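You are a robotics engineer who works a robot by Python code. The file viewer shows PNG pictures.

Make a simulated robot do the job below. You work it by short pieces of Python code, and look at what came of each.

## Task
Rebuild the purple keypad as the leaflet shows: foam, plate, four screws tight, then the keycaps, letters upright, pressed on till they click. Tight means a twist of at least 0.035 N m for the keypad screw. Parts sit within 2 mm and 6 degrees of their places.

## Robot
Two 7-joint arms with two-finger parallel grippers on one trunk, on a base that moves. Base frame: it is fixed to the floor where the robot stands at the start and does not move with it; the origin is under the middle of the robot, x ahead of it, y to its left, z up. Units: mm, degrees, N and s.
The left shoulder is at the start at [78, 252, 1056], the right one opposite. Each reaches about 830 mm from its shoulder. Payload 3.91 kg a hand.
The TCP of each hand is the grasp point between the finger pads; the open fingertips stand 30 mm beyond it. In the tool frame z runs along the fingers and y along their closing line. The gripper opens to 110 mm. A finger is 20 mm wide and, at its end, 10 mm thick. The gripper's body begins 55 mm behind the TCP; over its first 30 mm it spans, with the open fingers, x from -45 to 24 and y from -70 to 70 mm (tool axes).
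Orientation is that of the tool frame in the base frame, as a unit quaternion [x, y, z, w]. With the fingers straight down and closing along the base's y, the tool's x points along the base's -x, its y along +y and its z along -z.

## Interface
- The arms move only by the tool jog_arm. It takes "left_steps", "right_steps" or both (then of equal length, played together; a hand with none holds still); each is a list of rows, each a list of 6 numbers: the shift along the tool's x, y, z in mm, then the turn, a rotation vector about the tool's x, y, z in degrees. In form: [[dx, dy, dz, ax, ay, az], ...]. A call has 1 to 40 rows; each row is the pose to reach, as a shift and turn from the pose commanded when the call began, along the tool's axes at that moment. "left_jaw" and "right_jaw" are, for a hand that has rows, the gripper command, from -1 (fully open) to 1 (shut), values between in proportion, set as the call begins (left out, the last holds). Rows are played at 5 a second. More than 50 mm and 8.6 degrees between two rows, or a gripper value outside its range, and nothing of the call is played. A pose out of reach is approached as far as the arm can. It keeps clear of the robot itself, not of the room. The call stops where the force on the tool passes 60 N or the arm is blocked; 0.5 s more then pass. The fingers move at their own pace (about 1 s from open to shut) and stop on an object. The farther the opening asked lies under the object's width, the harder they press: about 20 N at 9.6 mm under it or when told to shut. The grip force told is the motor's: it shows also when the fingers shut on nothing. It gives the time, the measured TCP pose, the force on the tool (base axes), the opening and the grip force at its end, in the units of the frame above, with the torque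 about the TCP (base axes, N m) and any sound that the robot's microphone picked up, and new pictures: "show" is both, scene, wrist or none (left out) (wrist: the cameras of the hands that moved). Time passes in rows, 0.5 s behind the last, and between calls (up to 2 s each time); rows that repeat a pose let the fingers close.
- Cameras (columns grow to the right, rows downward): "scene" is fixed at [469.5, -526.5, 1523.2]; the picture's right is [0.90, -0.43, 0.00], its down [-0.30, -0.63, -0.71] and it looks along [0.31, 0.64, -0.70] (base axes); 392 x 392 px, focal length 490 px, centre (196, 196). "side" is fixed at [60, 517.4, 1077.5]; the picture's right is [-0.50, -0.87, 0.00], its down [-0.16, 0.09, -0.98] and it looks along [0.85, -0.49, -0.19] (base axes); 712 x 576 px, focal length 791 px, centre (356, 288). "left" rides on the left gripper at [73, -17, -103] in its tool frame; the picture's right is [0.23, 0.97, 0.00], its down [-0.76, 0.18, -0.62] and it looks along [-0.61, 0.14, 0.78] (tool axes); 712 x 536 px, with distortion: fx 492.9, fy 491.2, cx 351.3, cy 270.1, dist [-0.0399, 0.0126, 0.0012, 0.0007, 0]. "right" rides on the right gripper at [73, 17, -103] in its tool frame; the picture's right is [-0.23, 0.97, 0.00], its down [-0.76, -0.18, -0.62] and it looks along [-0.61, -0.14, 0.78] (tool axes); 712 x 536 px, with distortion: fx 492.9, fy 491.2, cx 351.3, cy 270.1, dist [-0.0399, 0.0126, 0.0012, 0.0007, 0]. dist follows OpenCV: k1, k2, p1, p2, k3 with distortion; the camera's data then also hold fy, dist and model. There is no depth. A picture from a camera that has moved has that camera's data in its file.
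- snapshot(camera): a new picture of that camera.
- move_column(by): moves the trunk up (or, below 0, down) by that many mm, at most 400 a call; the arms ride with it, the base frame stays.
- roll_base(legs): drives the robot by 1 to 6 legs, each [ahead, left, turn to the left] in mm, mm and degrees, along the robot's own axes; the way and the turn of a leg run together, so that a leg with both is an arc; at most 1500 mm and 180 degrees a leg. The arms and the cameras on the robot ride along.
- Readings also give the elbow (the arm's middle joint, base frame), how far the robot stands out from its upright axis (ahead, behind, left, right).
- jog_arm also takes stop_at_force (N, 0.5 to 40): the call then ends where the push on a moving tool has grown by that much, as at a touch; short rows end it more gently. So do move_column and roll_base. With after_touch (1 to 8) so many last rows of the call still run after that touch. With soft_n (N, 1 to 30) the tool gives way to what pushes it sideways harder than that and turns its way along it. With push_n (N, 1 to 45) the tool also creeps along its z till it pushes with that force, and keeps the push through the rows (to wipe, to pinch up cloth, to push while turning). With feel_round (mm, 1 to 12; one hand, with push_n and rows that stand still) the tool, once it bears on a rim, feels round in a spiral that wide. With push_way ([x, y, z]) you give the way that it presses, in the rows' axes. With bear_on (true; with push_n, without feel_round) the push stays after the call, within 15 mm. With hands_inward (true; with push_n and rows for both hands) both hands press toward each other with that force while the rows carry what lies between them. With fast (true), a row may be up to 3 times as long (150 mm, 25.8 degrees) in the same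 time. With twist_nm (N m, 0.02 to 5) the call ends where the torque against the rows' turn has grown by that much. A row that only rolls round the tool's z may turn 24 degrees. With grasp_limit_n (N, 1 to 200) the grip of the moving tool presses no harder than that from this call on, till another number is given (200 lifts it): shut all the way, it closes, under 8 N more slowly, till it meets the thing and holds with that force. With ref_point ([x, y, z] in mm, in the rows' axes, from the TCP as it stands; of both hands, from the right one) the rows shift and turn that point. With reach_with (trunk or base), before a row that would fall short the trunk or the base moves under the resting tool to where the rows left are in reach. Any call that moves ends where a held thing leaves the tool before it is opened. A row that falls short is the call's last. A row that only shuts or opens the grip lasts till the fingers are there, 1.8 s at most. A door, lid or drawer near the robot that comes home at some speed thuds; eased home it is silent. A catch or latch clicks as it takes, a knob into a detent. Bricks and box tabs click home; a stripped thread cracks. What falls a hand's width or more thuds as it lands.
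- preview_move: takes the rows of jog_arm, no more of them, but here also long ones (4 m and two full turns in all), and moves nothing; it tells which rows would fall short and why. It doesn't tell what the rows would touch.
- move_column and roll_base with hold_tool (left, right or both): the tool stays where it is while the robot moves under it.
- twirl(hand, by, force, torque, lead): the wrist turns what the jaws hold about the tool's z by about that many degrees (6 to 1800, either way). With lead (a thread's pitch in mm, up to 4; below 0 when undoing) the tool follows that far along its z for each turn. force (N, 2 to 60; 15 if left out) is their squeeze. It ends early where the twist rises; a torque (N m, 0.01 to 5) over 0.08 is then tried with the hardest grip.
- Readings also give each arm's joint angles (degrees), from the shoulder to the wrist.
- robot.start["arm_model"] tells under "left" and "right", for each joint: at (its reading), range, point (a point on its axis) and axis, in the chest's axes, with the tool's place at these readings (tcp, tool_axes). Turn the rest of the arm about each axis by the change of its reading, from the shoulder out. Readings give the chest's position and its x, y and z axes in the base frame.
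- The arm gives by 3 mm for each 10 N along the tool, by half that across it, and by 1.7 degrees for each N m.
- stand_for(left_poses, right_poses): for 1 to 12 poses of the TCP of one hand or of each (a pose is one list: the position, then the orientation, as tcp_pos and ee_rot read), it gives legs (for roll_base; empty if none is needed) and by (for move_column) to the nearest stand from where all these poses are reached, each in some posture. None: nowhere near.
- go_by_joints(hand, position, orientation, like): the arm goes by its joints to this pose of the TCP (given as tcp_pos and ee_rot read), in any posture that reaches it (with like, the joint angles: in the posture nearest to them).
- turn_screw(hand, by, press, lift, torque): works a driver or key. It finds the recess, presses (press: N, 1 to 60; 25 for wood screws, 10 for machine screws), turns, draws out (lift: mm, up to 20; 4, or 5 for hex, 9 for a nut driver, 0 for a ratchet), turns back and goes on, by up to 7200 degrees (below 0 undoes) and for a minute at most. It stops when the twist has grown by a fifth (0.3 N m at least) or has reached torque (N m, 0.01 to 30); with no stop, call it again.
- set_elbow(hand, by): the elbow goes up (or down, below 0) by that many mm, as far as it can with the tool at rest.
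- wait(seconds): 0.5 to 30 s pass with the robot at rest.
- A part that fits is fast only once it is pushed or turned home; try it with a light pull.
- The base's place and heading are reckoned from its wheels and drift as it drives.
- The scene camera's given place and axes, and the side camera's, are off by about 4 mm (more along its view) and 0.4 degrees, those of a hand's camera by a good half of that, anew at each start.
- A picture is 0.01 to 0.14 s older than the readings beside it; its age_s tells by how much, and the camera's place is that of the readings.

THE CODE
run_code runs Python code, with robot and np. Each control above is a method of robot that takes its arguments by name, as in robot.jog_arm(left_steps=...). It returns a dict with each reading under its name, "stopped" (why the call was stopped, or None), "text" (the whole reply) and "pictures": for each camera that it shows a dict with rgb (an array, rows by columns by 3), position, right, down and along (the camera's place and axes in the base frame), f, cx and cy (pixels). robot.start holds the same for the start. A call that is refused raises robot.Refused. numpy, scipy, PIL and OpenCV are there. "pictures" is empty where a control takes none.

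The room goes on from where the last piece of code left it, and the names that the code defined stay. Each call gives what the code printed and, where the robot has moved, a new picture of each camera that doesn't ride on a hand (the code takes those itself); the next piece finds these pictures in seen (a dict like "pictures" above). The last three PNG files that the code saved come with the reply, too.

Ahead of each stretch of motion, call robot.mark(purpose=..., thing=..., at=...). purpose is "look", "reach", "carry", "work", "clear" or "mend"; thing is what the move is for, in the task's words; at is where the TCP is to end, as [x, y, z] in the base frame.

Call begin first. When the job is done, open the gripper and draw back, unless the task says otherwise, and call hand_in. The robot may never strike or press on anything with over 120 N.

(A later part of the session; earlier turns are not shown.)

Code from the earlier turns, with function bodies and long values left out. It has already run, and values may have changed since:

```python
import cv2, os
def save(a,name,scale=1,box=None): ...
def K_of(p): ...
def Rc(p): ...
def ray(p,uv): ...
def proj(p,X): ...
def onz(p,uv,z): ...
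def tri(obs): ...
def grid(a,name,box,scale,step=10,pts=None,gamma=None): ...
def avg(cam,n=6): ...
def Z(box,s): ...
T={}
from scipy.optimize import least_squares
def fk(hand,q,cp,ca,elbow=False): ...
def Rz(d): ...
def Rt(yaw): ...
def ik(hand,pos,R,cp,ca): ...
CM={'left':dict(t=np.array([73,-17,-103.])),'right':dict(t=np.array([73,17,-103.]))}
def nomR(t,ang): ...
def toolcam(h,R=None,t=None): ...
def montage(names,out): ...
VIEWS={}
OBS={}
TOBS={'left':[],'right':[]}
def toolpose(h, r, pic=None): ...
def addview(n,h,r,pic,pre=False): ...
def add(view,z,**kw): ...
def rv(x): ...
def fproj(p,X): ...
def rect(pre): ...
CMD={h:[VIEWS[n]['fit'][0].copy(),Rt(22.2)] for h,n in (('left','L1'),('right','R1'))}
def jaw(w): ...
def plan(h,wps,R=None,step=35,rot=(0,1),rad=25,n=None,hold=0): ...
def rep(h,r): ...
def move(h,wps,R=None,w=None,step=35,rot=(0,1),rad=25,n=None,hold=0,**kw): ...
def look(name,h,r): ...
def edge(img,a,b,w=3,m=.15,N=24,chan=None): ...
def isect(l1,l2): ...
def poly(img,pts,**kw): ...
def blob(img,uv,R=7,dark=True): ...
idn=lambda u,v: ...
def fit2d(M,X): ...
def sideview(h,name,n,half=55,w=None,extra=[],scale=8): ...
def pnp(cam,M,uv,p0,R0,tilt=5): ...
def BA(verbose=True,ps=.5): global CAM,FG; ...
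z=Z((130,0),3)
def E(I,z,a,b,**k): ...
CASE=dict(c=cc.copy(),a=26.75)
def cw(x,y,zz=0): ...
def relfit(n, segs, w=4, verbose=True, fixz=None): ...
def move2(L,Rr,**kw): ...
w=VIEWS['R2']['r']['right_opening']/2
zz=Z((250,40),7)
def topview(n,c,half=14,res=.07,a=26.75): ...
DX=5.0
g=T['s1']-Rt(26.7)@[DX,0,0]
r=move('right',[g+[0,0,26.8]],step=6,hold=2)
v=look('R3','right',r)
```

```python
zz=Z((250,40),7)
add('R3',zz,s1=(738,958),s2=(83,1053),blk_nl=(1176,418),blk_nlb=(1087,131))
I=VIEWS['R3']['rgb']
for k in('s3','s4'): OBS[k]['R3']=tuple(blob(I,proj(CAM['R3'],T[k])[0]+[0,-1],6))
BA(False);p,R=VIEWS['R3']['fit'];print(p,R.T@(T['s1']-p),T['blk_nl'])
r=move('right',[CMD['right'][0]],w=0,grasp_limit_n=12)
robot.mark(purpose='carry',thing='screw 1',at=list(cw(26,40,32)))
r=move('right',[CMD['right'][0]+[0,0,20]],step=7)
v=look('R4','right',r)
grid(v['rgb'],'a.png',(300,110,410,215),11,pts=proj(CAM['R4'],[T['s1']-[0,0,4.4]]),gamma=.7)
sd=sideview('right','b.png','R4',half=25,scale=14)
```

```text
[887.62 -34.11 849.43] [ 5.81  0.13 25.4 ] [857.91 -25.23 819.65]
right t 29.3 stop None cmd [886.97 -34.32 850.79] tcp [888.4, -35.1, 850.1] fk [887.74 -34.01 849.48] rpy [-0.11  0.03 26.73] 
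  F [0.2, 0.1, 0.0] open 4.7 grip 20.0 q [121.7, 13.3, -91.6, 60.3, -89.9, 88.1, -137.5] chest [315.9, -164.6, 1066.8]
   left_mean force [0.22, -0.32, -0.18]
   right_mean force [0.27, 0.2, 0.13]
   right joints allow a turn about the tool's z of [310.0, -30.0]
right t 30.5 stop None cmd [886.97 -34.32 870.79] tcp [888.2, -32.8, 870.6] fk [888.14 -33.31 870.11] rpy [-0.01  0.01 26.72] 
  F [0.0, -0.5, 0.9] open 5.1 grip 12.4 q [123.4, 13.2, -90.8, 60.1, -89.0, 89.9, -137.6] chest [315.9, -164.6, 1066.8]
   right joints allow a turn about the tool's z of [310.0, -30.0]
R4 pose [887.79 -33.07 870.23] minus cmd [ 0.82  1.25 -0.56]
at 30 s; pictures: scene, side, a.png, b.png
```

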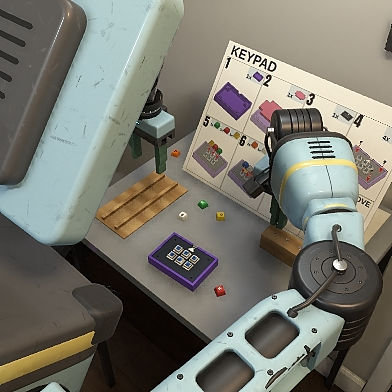

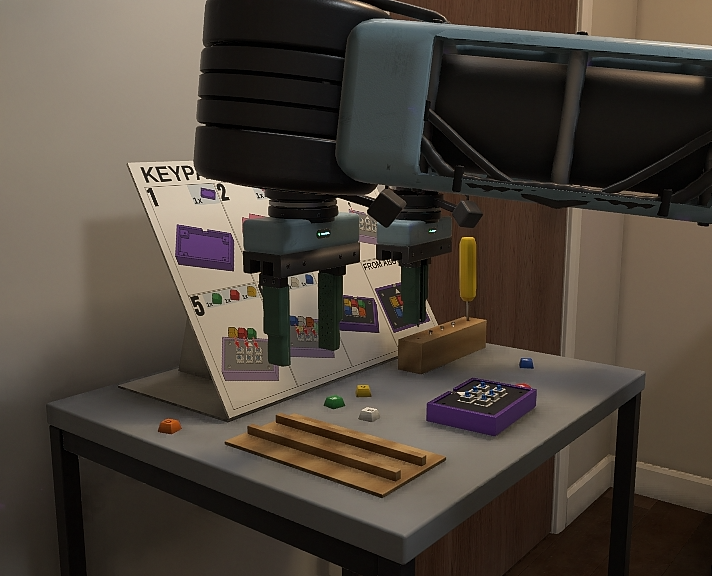

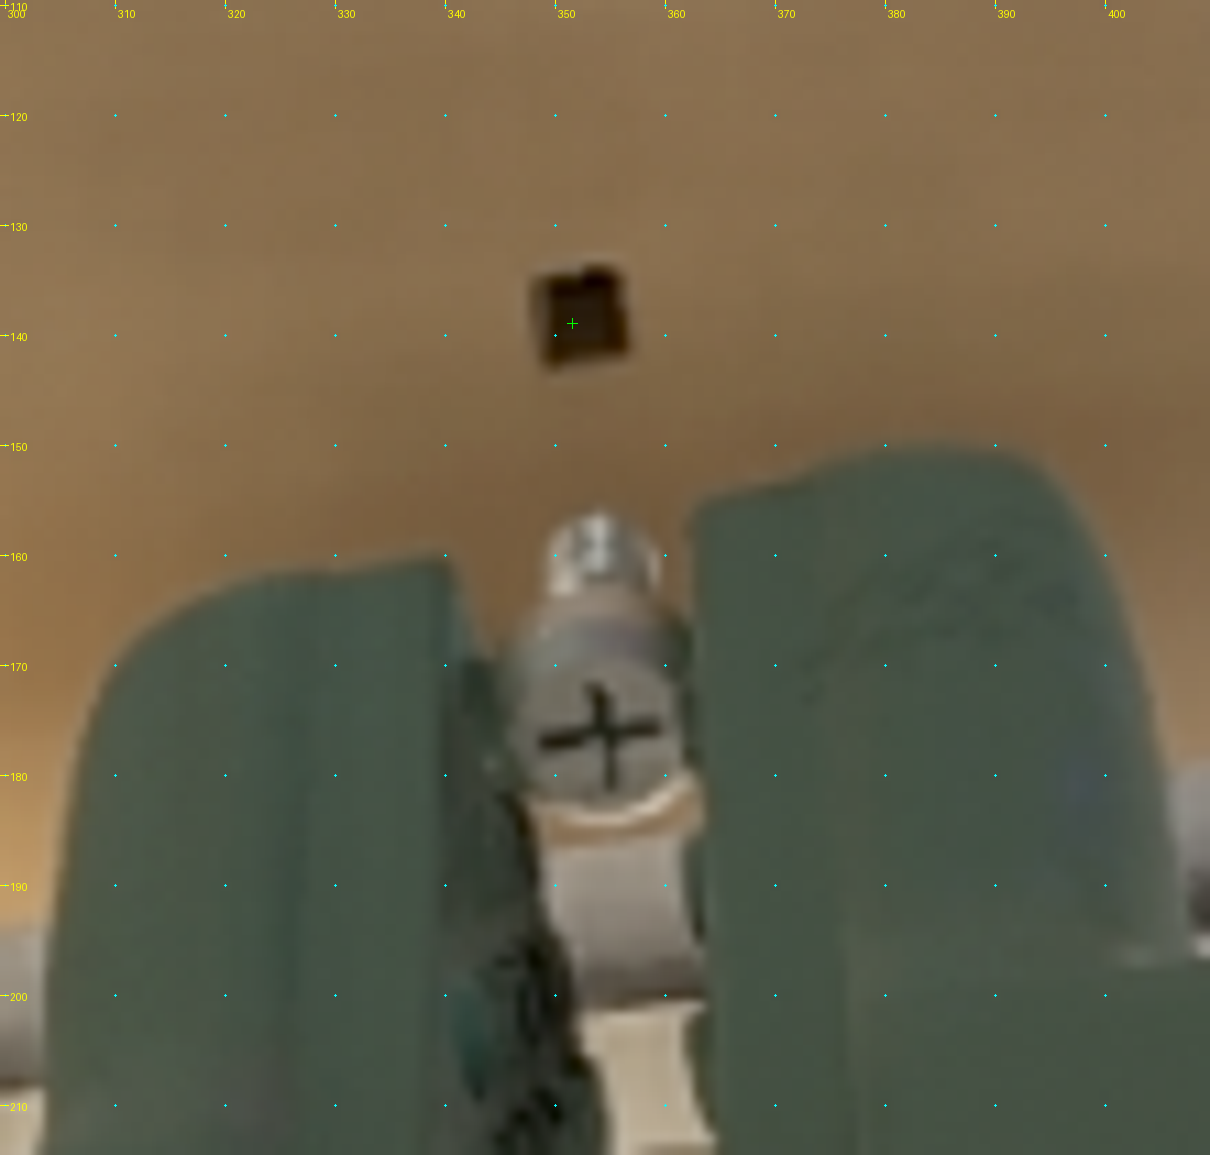

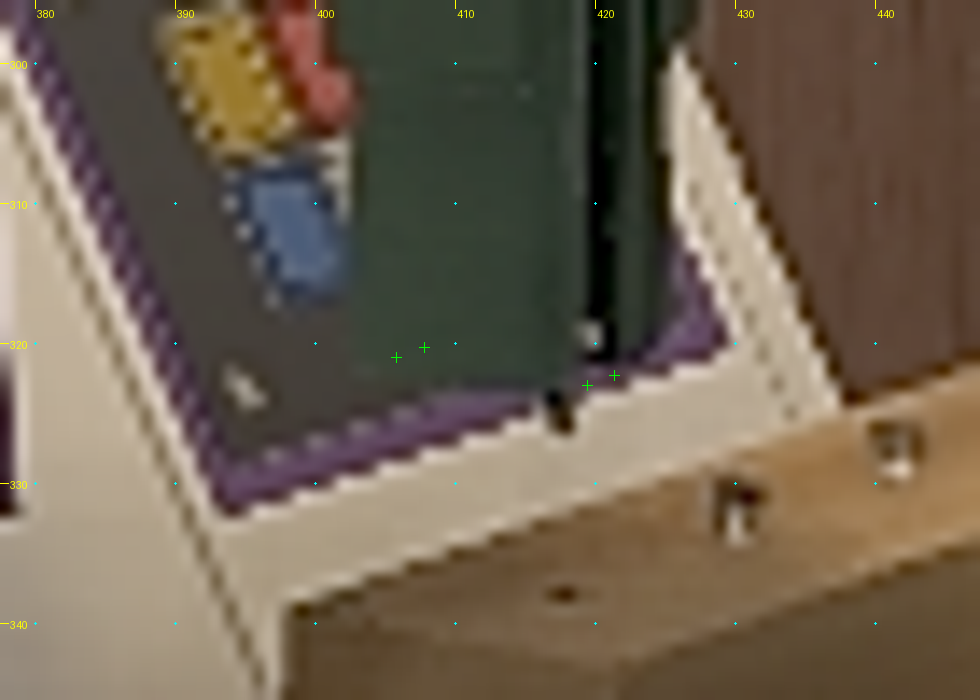

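```python
print([(zt,fproj(toolcam('right'),np.array([5.8,0,zt]))) for zt in (25.4,33.5,35.5,37.5)])
CASE['c']=np.mean([T['c_'+s] for s in('nl','fl','fr','nr')],0);print(CASE)
TIP=np.array([5.8,0,35.6])
g=cw(26,40,-2.65+7)-Rt(26.7)@TIP
r=move('right',[CMD['right'][0]+[-40,5,3],g+[0,0,18],g],step=40,hold=3)
v=look('R5','right',r)
HOLES=[(26,40,-2.65),(-26,40,-2.65),(-26,-40,-2.65),(26,-40,-2.65)]
grid(v['rgb'],'a.png',(40,0,480,280),3.2,step=50,pts=proj(CAM['R5'],[cw(*h) for h in HOLES]+[T['c_'+s] for s in('nl','fl','fr','nr')]),gamma=.7)
sd=sideview('right','b.png','R5',half=40,scale=11)
```

```text
[(25.4, array([354.58, 176.49])), (33.5, array([354.42, 163.75])), (35.5, array([354.39, 160.77])), (37.5, array([354.36, 157.86]))]
{'c': array([704.54,  -1.79, 800.64]), 'a': 26.75}
right t 32.5 stop None cmd [714.94  48.23 840.59] tcp [713.9, 47.9, 840.2] fk [714.14  47.09 840.13] rpy [-0.08  0.02 26.75] 
  F [-0.1, -0.6, 0.4] open 5.1 grip 12.8 q [121.3, 4.0, -93.1, 80.8, -90.7, 86.7, -107.7] chest [315.5, -166.0, 1068.0]
   left_mean force [0.33, 0.11, 0.35]
   right_mean force [-0.1, -0.17, -0.17]
   right joints allow a turn about the tool's z of [280.0, -60.0]
R5 pose [714.07  47.64 840.14] minus cmd [-0.87 -0.59 -0.45]
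at 33 s; pictures: scene, side, a.png, b.png
```

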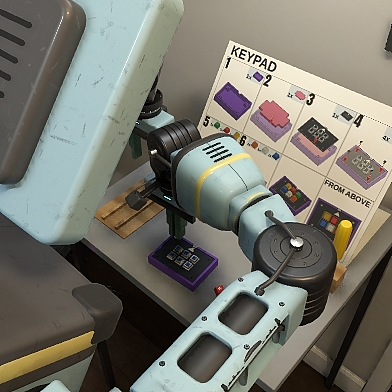

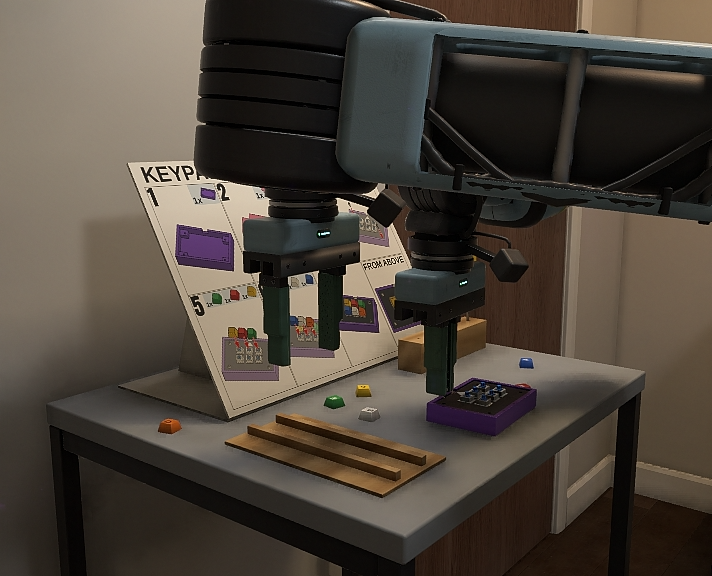

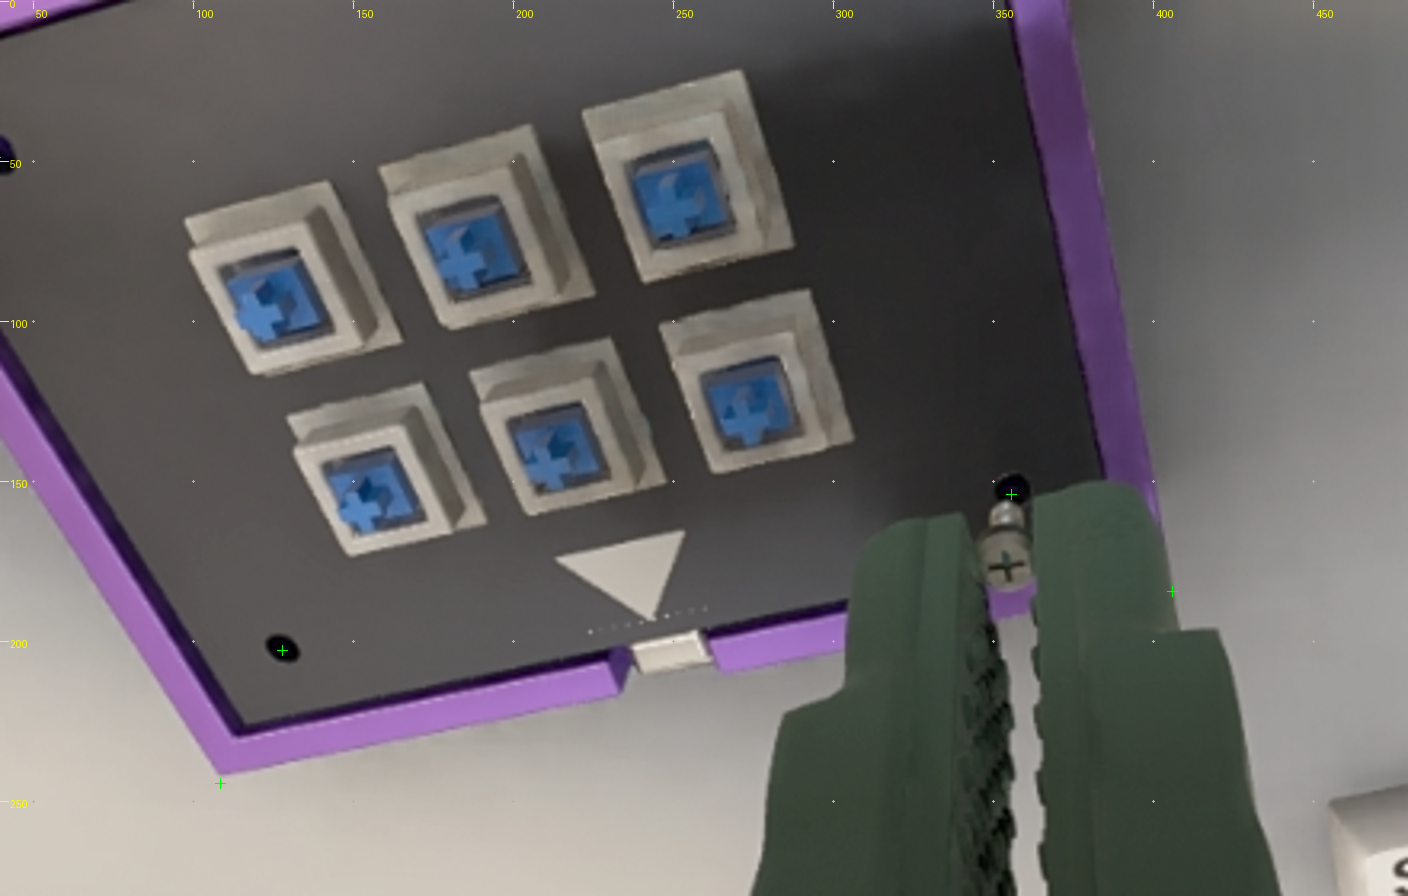

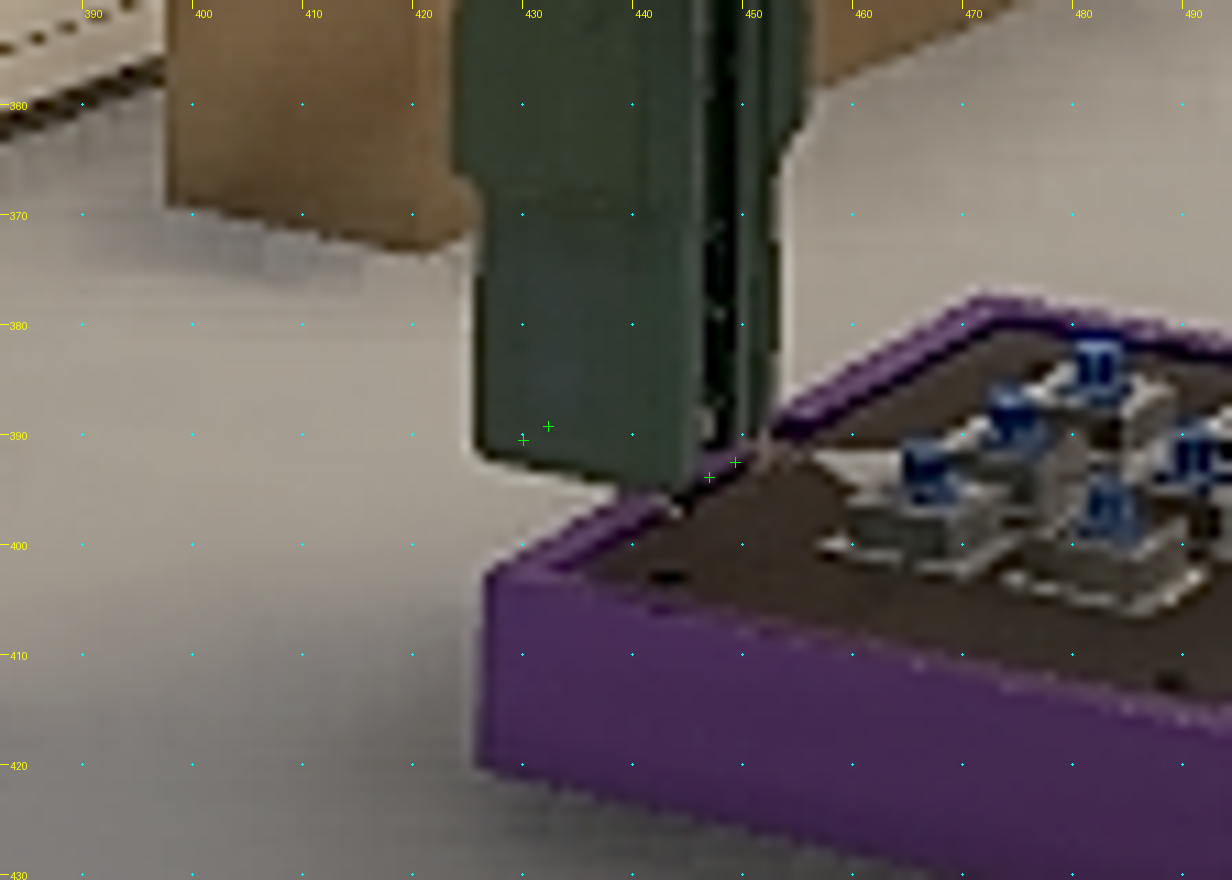

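```python
def fmask(h,w,extra=None):
    m=np.zeros((536,712),np.uint8);c=toolcam(h)
    for s in(-1,1):
        for pts in ([(x,s*y,zz) for x in(-10.5,10.5) for y in(w/2-.5,w/2+11) for zz in(30.5,0)],[(x,s*y,zz) for x in(-10.5,10.5) for y in(w/2-.5,w/2+16.5) for zz in(3,-55)]):
            cv2.fillConvexPoly(m,cv2.convexHull(proj(c,pts).astype(np.int32)),1)
    if extra is not None: cv2.fillConvexPoly(m,cv2.convexHull(proj(c,extra).astype(np.int32)),1)
    cv2.fillConvexPoly(m,np.array([[0,290],[712,400],[712,536],[0,536]] if h=='left' else [[0,390],[712,280],[712,536],[0,536]],np.int32),1)
    m[:2]=1;m[:,:2]=1;m[:,-2:]=1
    return cv2.dilate(m,np.ones((9,9),np.uint8))
def rsegs(a,b,zz=0,L=10):
    out=[]
    for s in(-1,1):
        xs=np.linspace(-a+2,a-2,int(2*a/L)+1);out+=[((u,s*b,zz),(w,s*b,zz)) for u,w in zip(xs,xs[1:])]
        ys=np.linspace(-b+2,b-2,int(2*b/L)+1);out+=[((s*a,u,zz),(s*a,w,zz)) for u,w in zip(ys,ys[1:]) if not(s>0 and u<7 and w>-7)]
    return out
DIM=np.array([38.75,53.75,34.45,49.45])
def casefit(n,extra=None,free=False,w0=4,x0=None):
    v=VIEWS[n];h=v['h'];cam=toolcam(h,v['R']@CM[h]['R'],v['p']+v['R']@CM[h]['t']);I=v['rgb'];m=fmask(h,v['r'][h+'_opening'],extra)
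    W=lambda q,x:CASE['c']+x[:3]+Rz(CASE['a']+x[3])@np.array(q,float)
    def ok(q):
        u=fproj(cam,q);return 0<=u[0]<711 and 0<=u[1]<535 and not m[int(u[1]),int(u[0])]
    x=np.zeros(8)
    if x0 is not None:x[:4]=x0
    for it,ww in enumerate((w0,2.5,1.5,1.25)):
        S=[(s,0) for s in rsegs(*DIM[:2])]+([(s,1) for s in rsegs(*DIM[2:])] if it>1 else [])
        S=[(s,k) for s,k in S if ok(W(s[0],x)) and ok(W(s[1],x))]
        L=[edge(I,fproj(cam,W(a,x)),fproj(cam,W(b,x)),w=ww,m=0,N=8) for (a,b),k in S]
        def f(x):
            o=[]
            for (s,k),l in zip(S,L):
                q=np.mean(s,0)*np.r_[1+x[4+2*k:6+2*k]/DIM[2*k:2*k+2],1];o.append(np.dot(fproj(cam,W(q,x))-l[0],[-l[1][1],l[1][0]])/.3)
            return np.r_[o,x[2]/1.,x[3]/1.,x[4:]/(.5 if free else .001)]
        s=least_squares(f,x,loss='soft_l1',x_scale='jac');x=s.x
    v['case']=(CASE['c']+x[:3],CASE['a']+x[3]);v['cam']=cam
    print(n,'case shift',x if free else x[:4],'n',len(S),'rms',np.sqrt(np.mean(s.fun[:len(S)]**2))*.3)
    return x[:4]
for n in ['L6','L7','L11','R5']: casefit(n,free=True)
x=casefit('R5')
grid(VIEWS['R5']['rgb'],'a.png',(325,130,385,195),16,step=5,gamma=.55)
```

```text
L6 case shift [ 0.11 -0.1   0.4   0.    0.08  0.07  0.12  0.04] n 41 rms 0.1874426715029531
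L7 case shift [-0.   -0.5   0.1  -0.01 -0.01 -0.    0.04  0.05] n 47 rms 0.18492146913055132
L11 case shift [-0.46  0.33 -0.19  0.01 -0.06 -0.06  0.01 -0.02] n 37 rms 0.11875111287853063
R5 case shift [-0.54  0.01 -0.17 -0.13 -0.01 -0.02 -0.05 -0.06] n 22 rms 0.1368037473656771
R5 case shift [-0.47 -0.01 -0.3  -0.14] n 22 rms 0.14975911908599004
at 33 s; pictures: a.png
```

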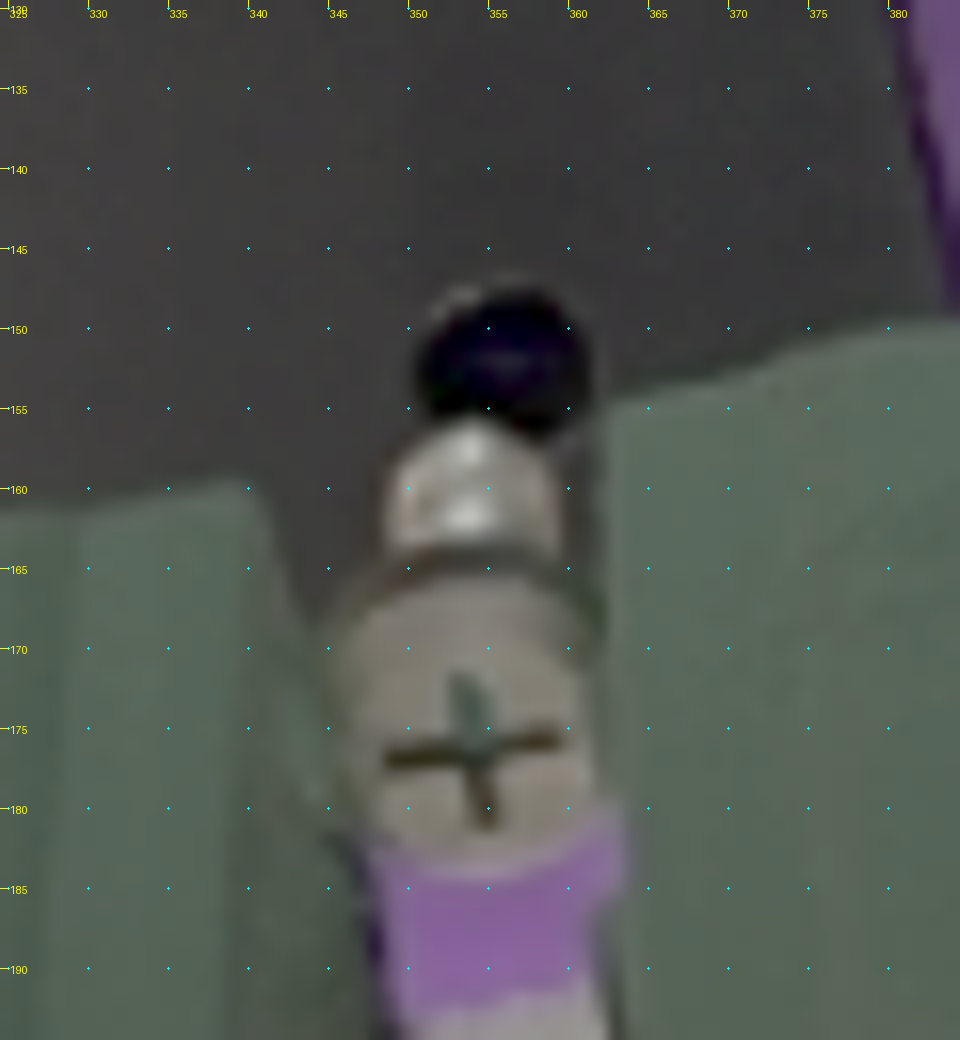

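```python
def intool(n,q):
    v=VIEWS[n];c,a=v['case'];return v['R'].T@(c+Rz(a)@np.array(q,float)-v['p'])
def incase(n,uv,zz):
    v=VIEWS[n];c,a=v['case'];return Rz(-a)@(onz(v['cam'],uv,c[2]+zz)-c)
ZP=-2.6
for zp in(-2.3,-2.6,-3):
    print(zp,incase('R5',(355.9,152.6),zp),incase('R5',blob(VIEWS['R5']['rgb'],(128,202),9),zp),incase('R5',blob(VIEWS['R5']['rgb'],(38,48),11),zp),incase('L11',z(303,224.5),zp),incase('L11',z(1137,414.5),zp))
HEAD=onz(toolcam('right'),(354.1,176.5),25.4);print('head',HEAD,'tip',onz(toolcam('right'),(353.9,160.8),35.6))
H0=incase('R5',(355.9,152.6),ZP);print('hole in tool',intool('R5',H0))
v=VIEWS['R5'];print('true-cmd',v['p']-x[:3]-CMD['right'][0])
```

```text
-2.3 [25.79 40.08 -2.3 ] [ 26.26 -39.94  -2.3 ] [-25.78 -40.06  -2.3 ] [-25.55 -39.8   -2.3 ] [-25.8   40.05  -2.3 ]
-2.6 [25.93 40.05 -2.6 ] [ 26.4  -40.13  -2.6 ] [-25.75 -40.26  -2.6 ] [-25.45 -39.85  -2.6 ] [-25.7   40.17  -2.6 ]
-3 [26.12 40.01 -3.  ] [ 26.59 -40.39  -3.  ] [-25.7  -40.52  -3.  ] [-25.31 -39.92  -3.  ] [-25.57  40.34  -3.  ]
head [ 5.83 -0.14 25.4 ] tip [ 5.78 -0.16 35.6 ]
hole in tool [ 5.13  0.38 42.4 ]
true-cmd [-0.4  -0.58 -0.15]
at 33 s; pictures: none, as the robot has not moved
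```

```python
ZP=-2.35
HOLES=[np.array(h) for h in [(26.05,40.05,ZP),(-25.8,40.05,ZP),(-25.8,-39.95,ZP),(26.2,-39.95,ZP)]]
NV={'left':14,'right':6}
def see(h,r,extra=None,fit=True,w0=4):
    n=h[0].upper()+str(NV[h]);NV[h]+=1;v=look(n,h,r)
    if fit:
        x=casefit(n,extra,w0=w0);v['err']=v['R'].T@(v['p']-x[:3]-CMD[h][0]);print('  true-cmd (tool axes)',v['err'])
    return n
def tmove(h,d,**kw): return move(h,[CMD[h][0]+CMD[h][1]@np.array(d,float)],**kw)
r=tmove('right',[-.4,.4,5.3],n=2,hold=2)
n=see('right',r);d=intool(n,HOLES[0])-TIP+[0,.15,0];print('hole-tip',d)
grid(VIEWS[n]['rgb'],'a.png',(325,130,385,195),12,step=5,gamma=.55)
```

```text
right t 33.4 stop None cmd [715.11  48.77 835.29] tcp [715.8, 47.4, 835.5] fk [714.32  46.76 834.68] rpy [-0.02  0.03 26.77] 
  F [0.7, 0.7, 0.6] open 5.1 grip 12.0 q [120.8, 4.0, -93.4, 80.7, -91.1, 86.3, -107.8] chest [315.5, -166.1, 1068.0]
   left_mean force [0.13, 0.31, -0.32]
   right_mean force [0.03, -0.04, -0.2]
   right joints allow a turn about the tool's z of [280.0, -60.0]
R6 pose [714.38  47.57 834.85] minus cmd [-0.74 -1.2  -0.44]
R6 case shift [-0.87 -0.04 -0.06 -0.08] n 19 rms 0.15580161683370367
  true-cmd (tool axes) [ 0.41 -1.1   0.38]
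hole-tip [-0.13  0.88  1.03]
at 33 s; pictures: scene, side, a.png
```

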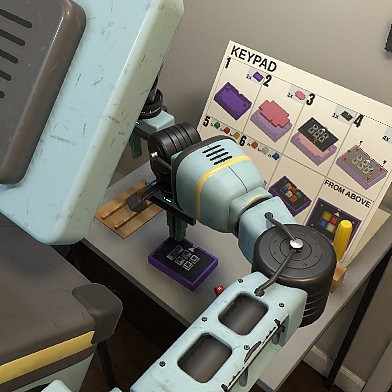

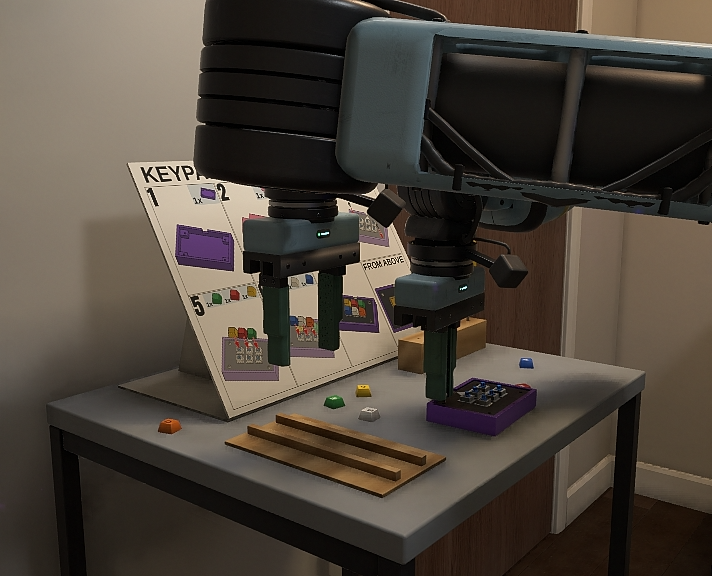

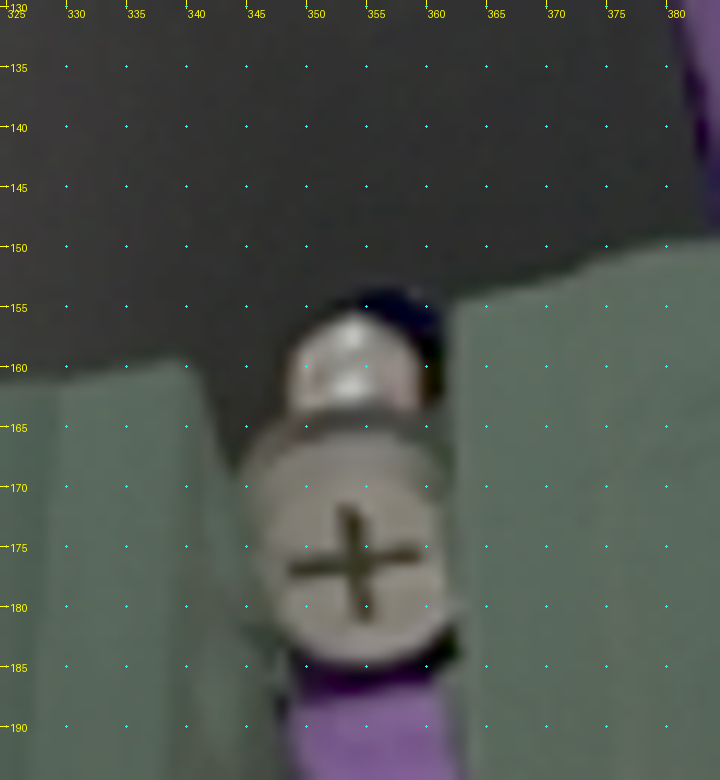

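```python
TIP=np.array([5.8,-.15,35.6])
r=tmove('right',[-.13,.75,.4],n=1,hold=1)
n=see('right',r);d=intool(n,HOLES[0])-TIP;print('hole-tip',d)
grid(VIEWS[n]['rgb'],'a.png',(325,130,385,195),12,step=5,gamma=.55)
```

```text
right t 33.9 stop None cmd [714.89  49.5  834.89] tcp [714.3, 48.6, 836.1] fk [714.45  47.98 834.69] rpy [-0.08  0.03 26.72] 
  F [0.3, -0.1, 0.6] open 5.1 grip 11.9 q [120.8, 3.8, -93.4, 80.4, -91.1, 86.3, -107.8] chest [315.5, -166.0, 1068.0]
   right joints allow a turn about the tool's z of [280.0, -60.0]
R7 pose [714.21  48.52 834.99] minus cmd [-0.69 -0.98  0.1 ]
R7 case shift [-0.91  0.22  0.08 -0.1 ] n 19 rms 0.12348072699244776
  true-cmd (tool axes) [ 0.34 -1.17 -0.02]
hole-tip [0.05 0.23 1.02]
at 34 s; pictures: scene, side, a.png
```

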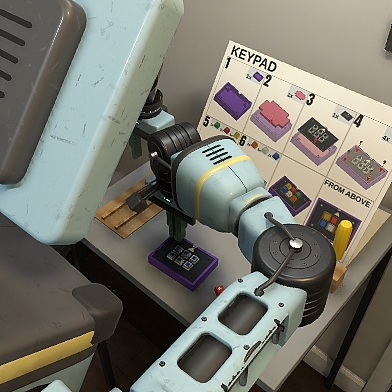

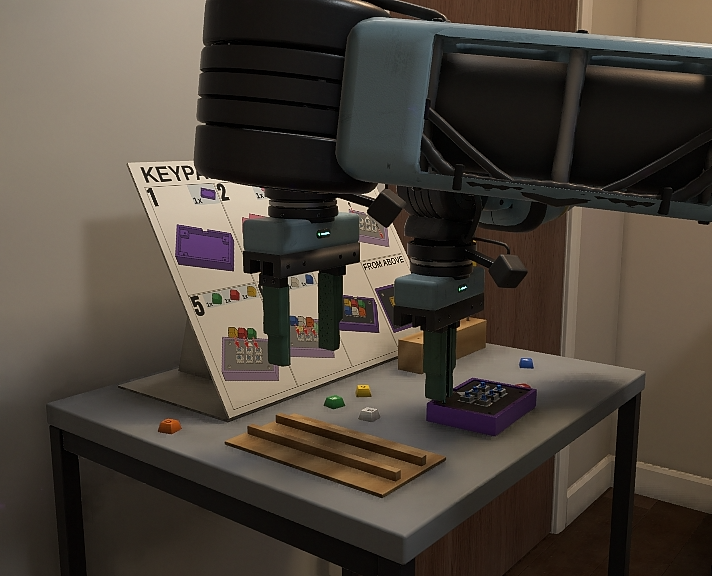

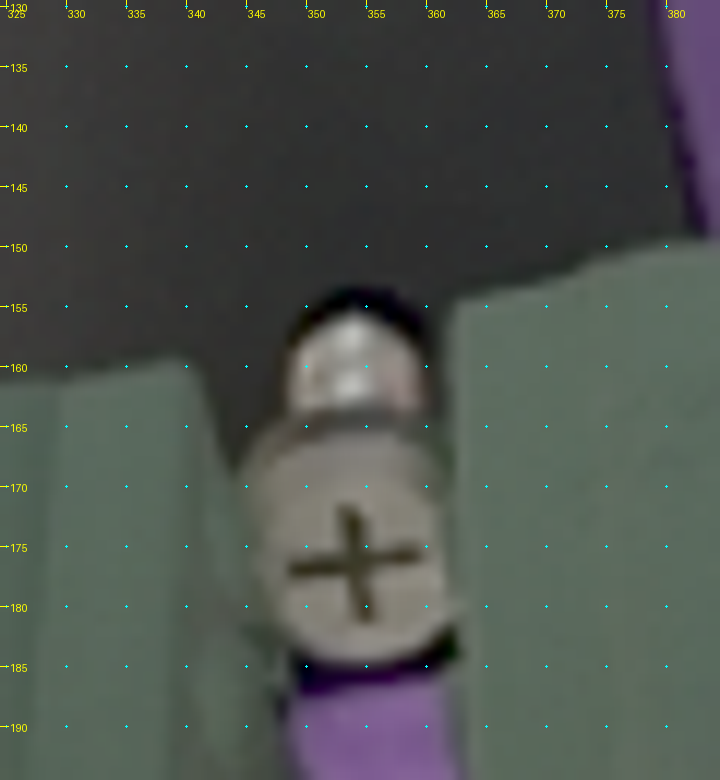

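```python
r=tmove('right',[0,.1,4.4],n=3,hold=2)
n=see('right',r);d=intool(n,HOLES[0])-TIP;print('hole-tip',d)
grid(VIEWS[n]['rgb'],'a.png',(325,130,385,195),12,step=5,gamma=.55)
sd=sideview('right','b.png',n,half=25,scale=14)
```

```text
right t 35.0 stop None cmd [714.85  49.59 830.49] tcp [715.0, 48.3, 830.7] fk [714.95  47.88 831.27] rpy [-0.07  0.01 26.73] 
  F [-0.6, -0.4, -0.1] open 5.1 grip 12.2 q [120.5, 3.8, -93.6, 80.3, -91.4, 86.0, -107.9] chest [315.5, -166.1, 1068.0]
   left_mean force [-0.24, 0.03, 0.28]
   right_mean force [0.15, 0.06, -0.03]
   right joints allow a turn about the tool's z of [280.0, -60.0]
R8 pose [714.68  48.31 830.96] minus cmd [-0.17 -1.28  0.47]
R8 case shift [-0.94 -0.12 -0.15 -0.09] n 19 rms 0.1156053648252667
  true-cmd (tool axes) [-0.17 -1.39 -0.62]
hole-tip [ 0.58  0.34 -2.78]
at 35 s; pictures: scene, side, a.png, b.png
```

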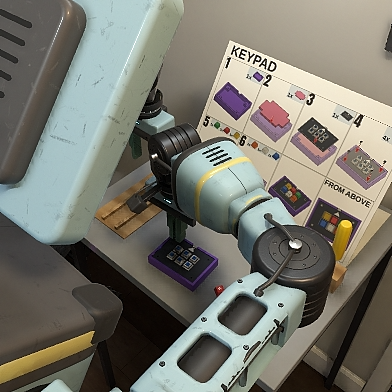

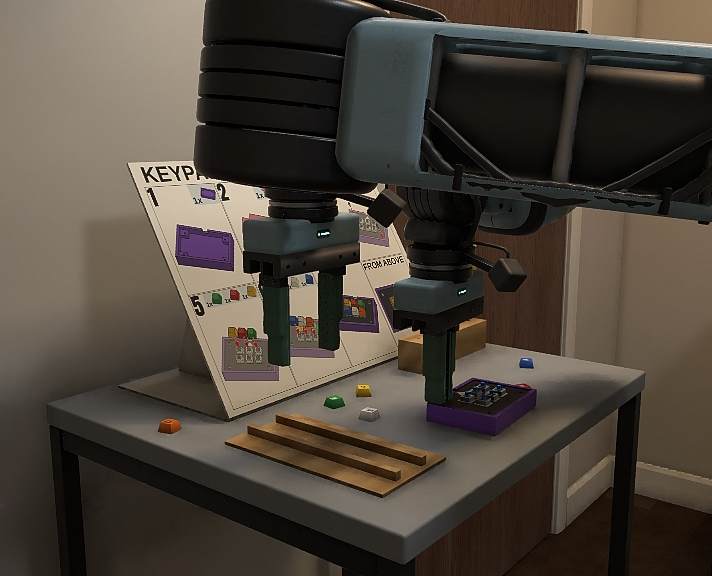

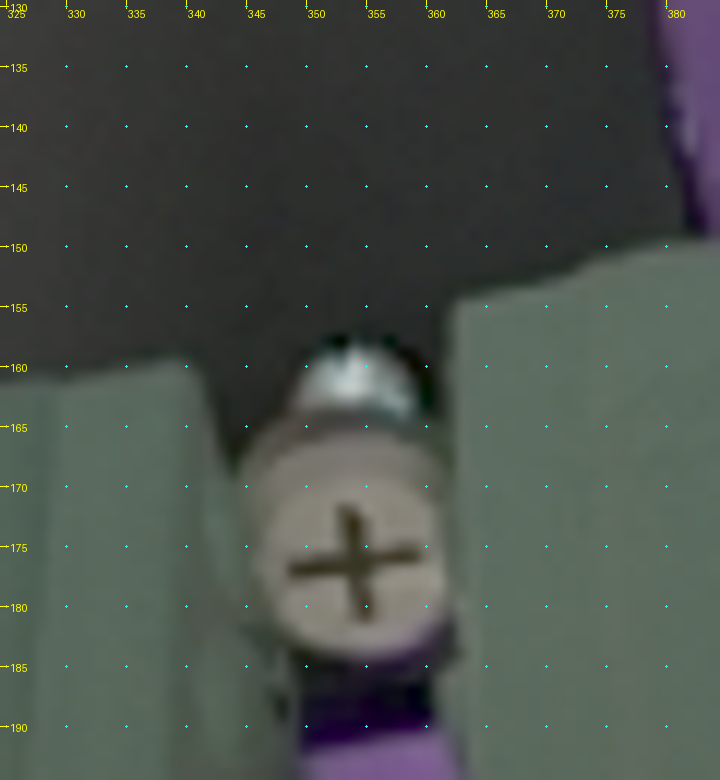

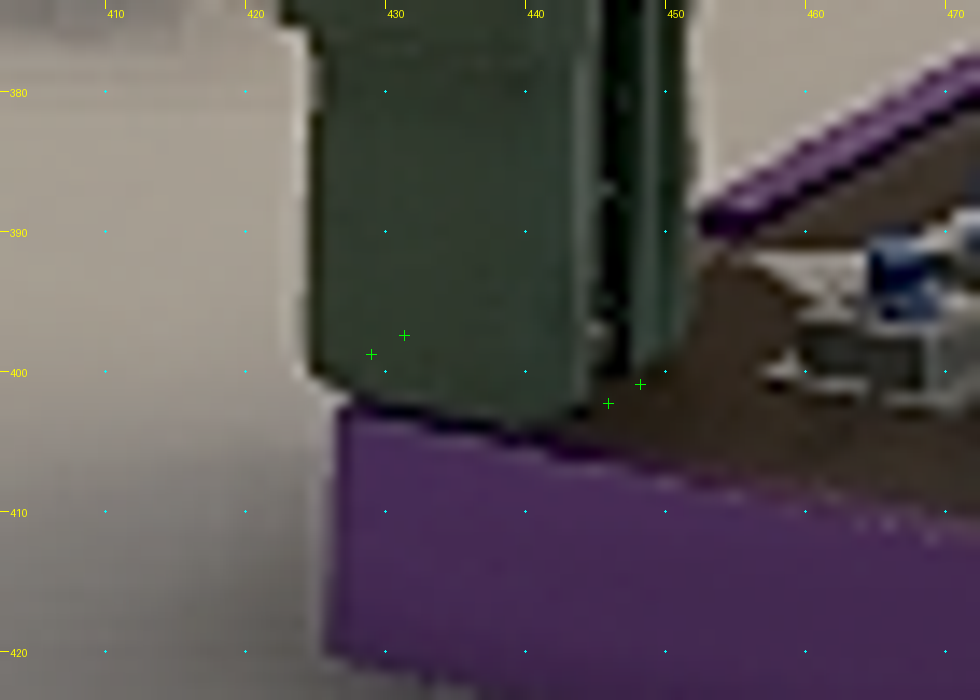

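```python
robot.mark(purpose='clear',thing='screw 1',at=list(CMD['right'][0]))
r=tmove('right',[.5,.2,.3],n=1,w=13)
n=see('right',r);print(intool(n,HOLES[0]))
grid(VIEWS[n]['rgb'],'a.png',(325,130,385,195),12,step=5,gamma=.55,pts=[fproj(toolcam('right'),intool(n,HOLES[0]+[0,0,hh])) for hh in(0,2,4,6,8)])
sd=sideview('right','b.png',n,half=25,scale=14)
```

```text
right t 35.6 stop None cmd [714.31  49.54 830.19] tcp [714.1, 50.7, 830.8] fk [714.78  48.84 830.52] rpy [ 0.04  0.02 26.73] 
  F [0.4, 1.6, 1.4] open 13.0 grip 0.0 q [120.4, 3.6, -93.6, 80.0, -91.4, 86.0, -108.0] chest [315.5, -166.1, 1068.0]
   right joints allow a turn about the tool's z of [280.0, -60.0]
R9 pose [714.35  49.85 830.89] minus cmd [0.04 0.3  0.71]
R9 case shift [-1.06  0.01 -0.18 -0.07] n 19 rms 0.11517036193761232
  true-cmd (tool axes) [-1.12 -0.23 -0.88]
[ 6.84 -1.22 32.79]
at 36 s; pictures: scene, side, a.png, b.png
```

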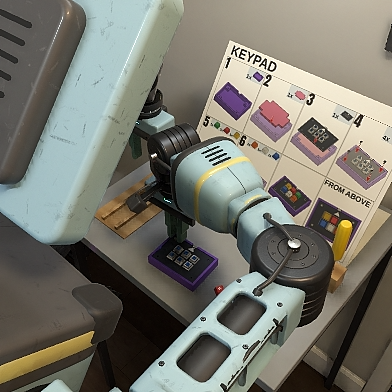

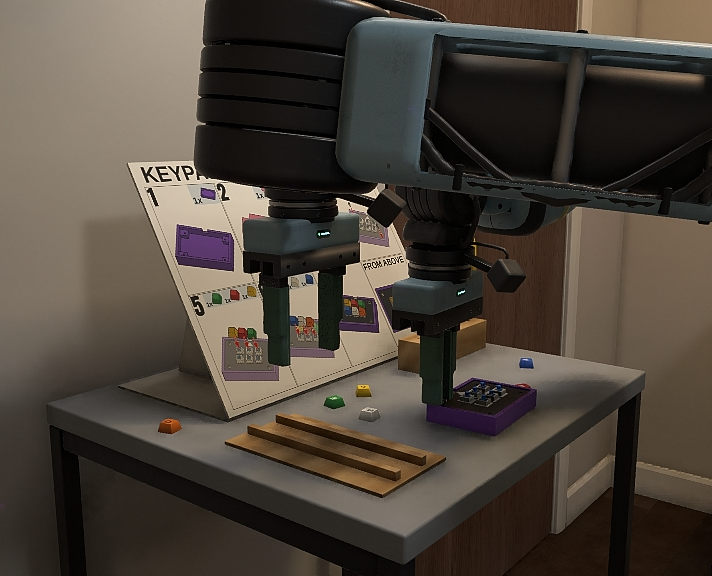

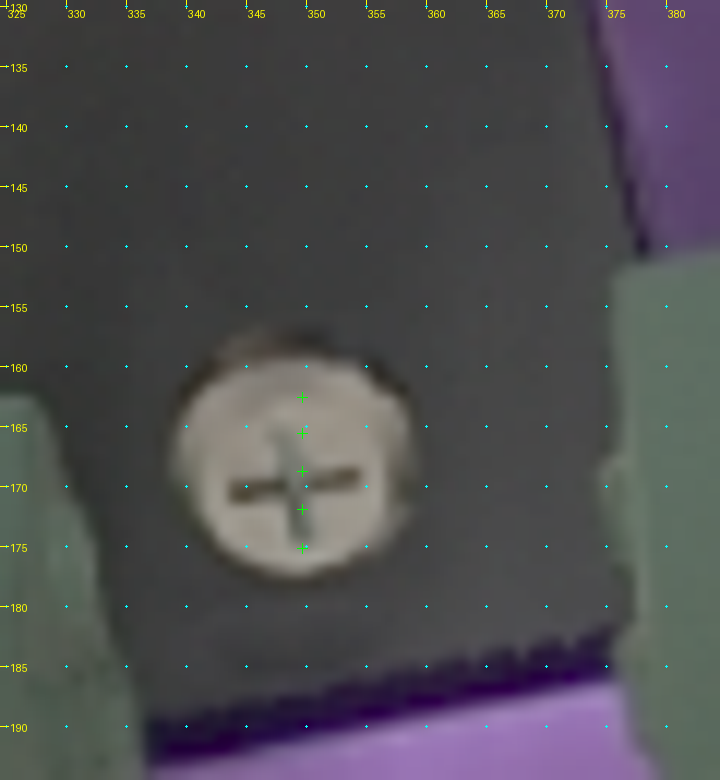

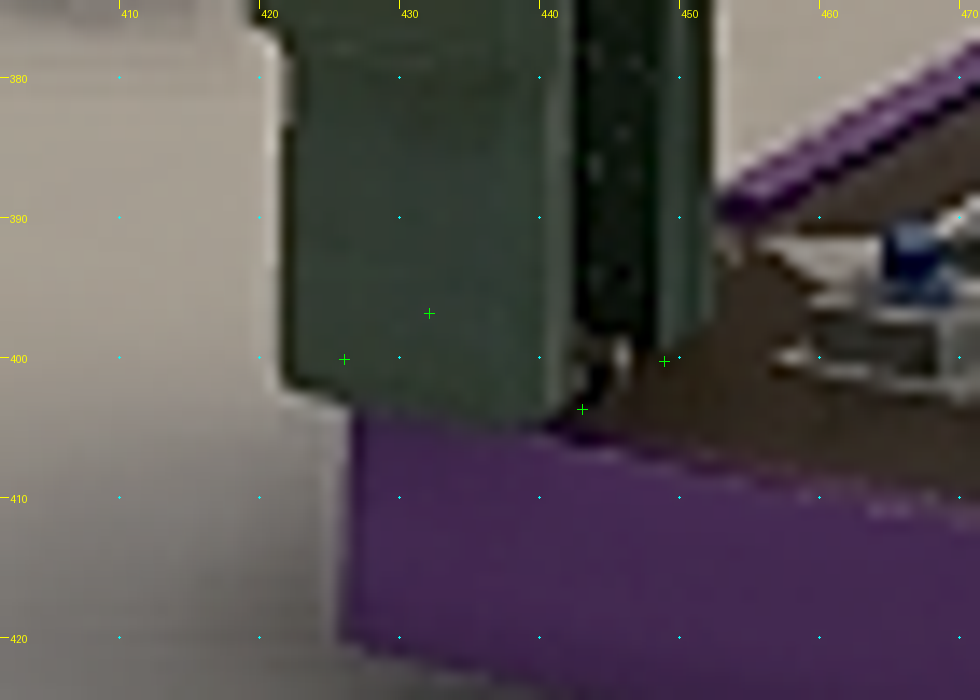

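```python
CASE['c']=CASE['c']+[-.5,0,0];CASE['a']=26.68
g=T['s2']-Rt(26.7)@[4.5,0,0]
robot.mark(purpose='reach',thing='screw 2',at=list(g+[0,0,27]))
r=move('right',[CMD['right'][0]+[0,0,35],g+[0,0,52],g+[0,0,33]],step=40,rad=15,hold=2)
n=see('right',r,fit=False)
grid(VIEWS[n]['rgb'],'a.png',(150,120,430,230),5,pts=proj(CAM[n],[T[k] for k in ('s2','s3','s4')]),gamma=.7)
sd=avg('side');pts=[]
for h in('left','right'):
    p,R=toolpose(h,r)
    pts+=list(proj(CAM['side'],[p+R@np.array([x,y,zz]) for x in(-45,24) for y in(-50,50) for zz in(-55,-85)]+[p+R@CM[h]['t'],p+R@(CM[h]['t']*[1.15,1.15,0]+[0,0,-90])]))
grid(sd['rgb'],'b.png',(230,170,510,330),5,pts=pts,gamma=.6)
```

```text
right t 37.9 stop None cmd [897.2  -60.45 857.03] tcp [899.0, -60.3, 857.9] fk [898.27 -62.09 856.98] rpy [-0.09  0.14 26.83] 
  F [1.1, 0.6, -0.8] open 13.0 grip 0.0 q [122.0, 17.4, -91.0, 63.1, -89.9, 88.9, -138.9] chest [315.4, -166.1, 1068.0]
   left_mean force [0.07, 0.38, -0.16]
   right_mean force [0.55, -0.28, -0.14]
   right joints allow a turn about the tool's z of [310.0, -30.0]
R10 pose [898.31 -60.65 857.44] minus cmd [ 1.11 -0.21  0.41]
at 38 s; pictures: scene, side, a.png, b.png
```

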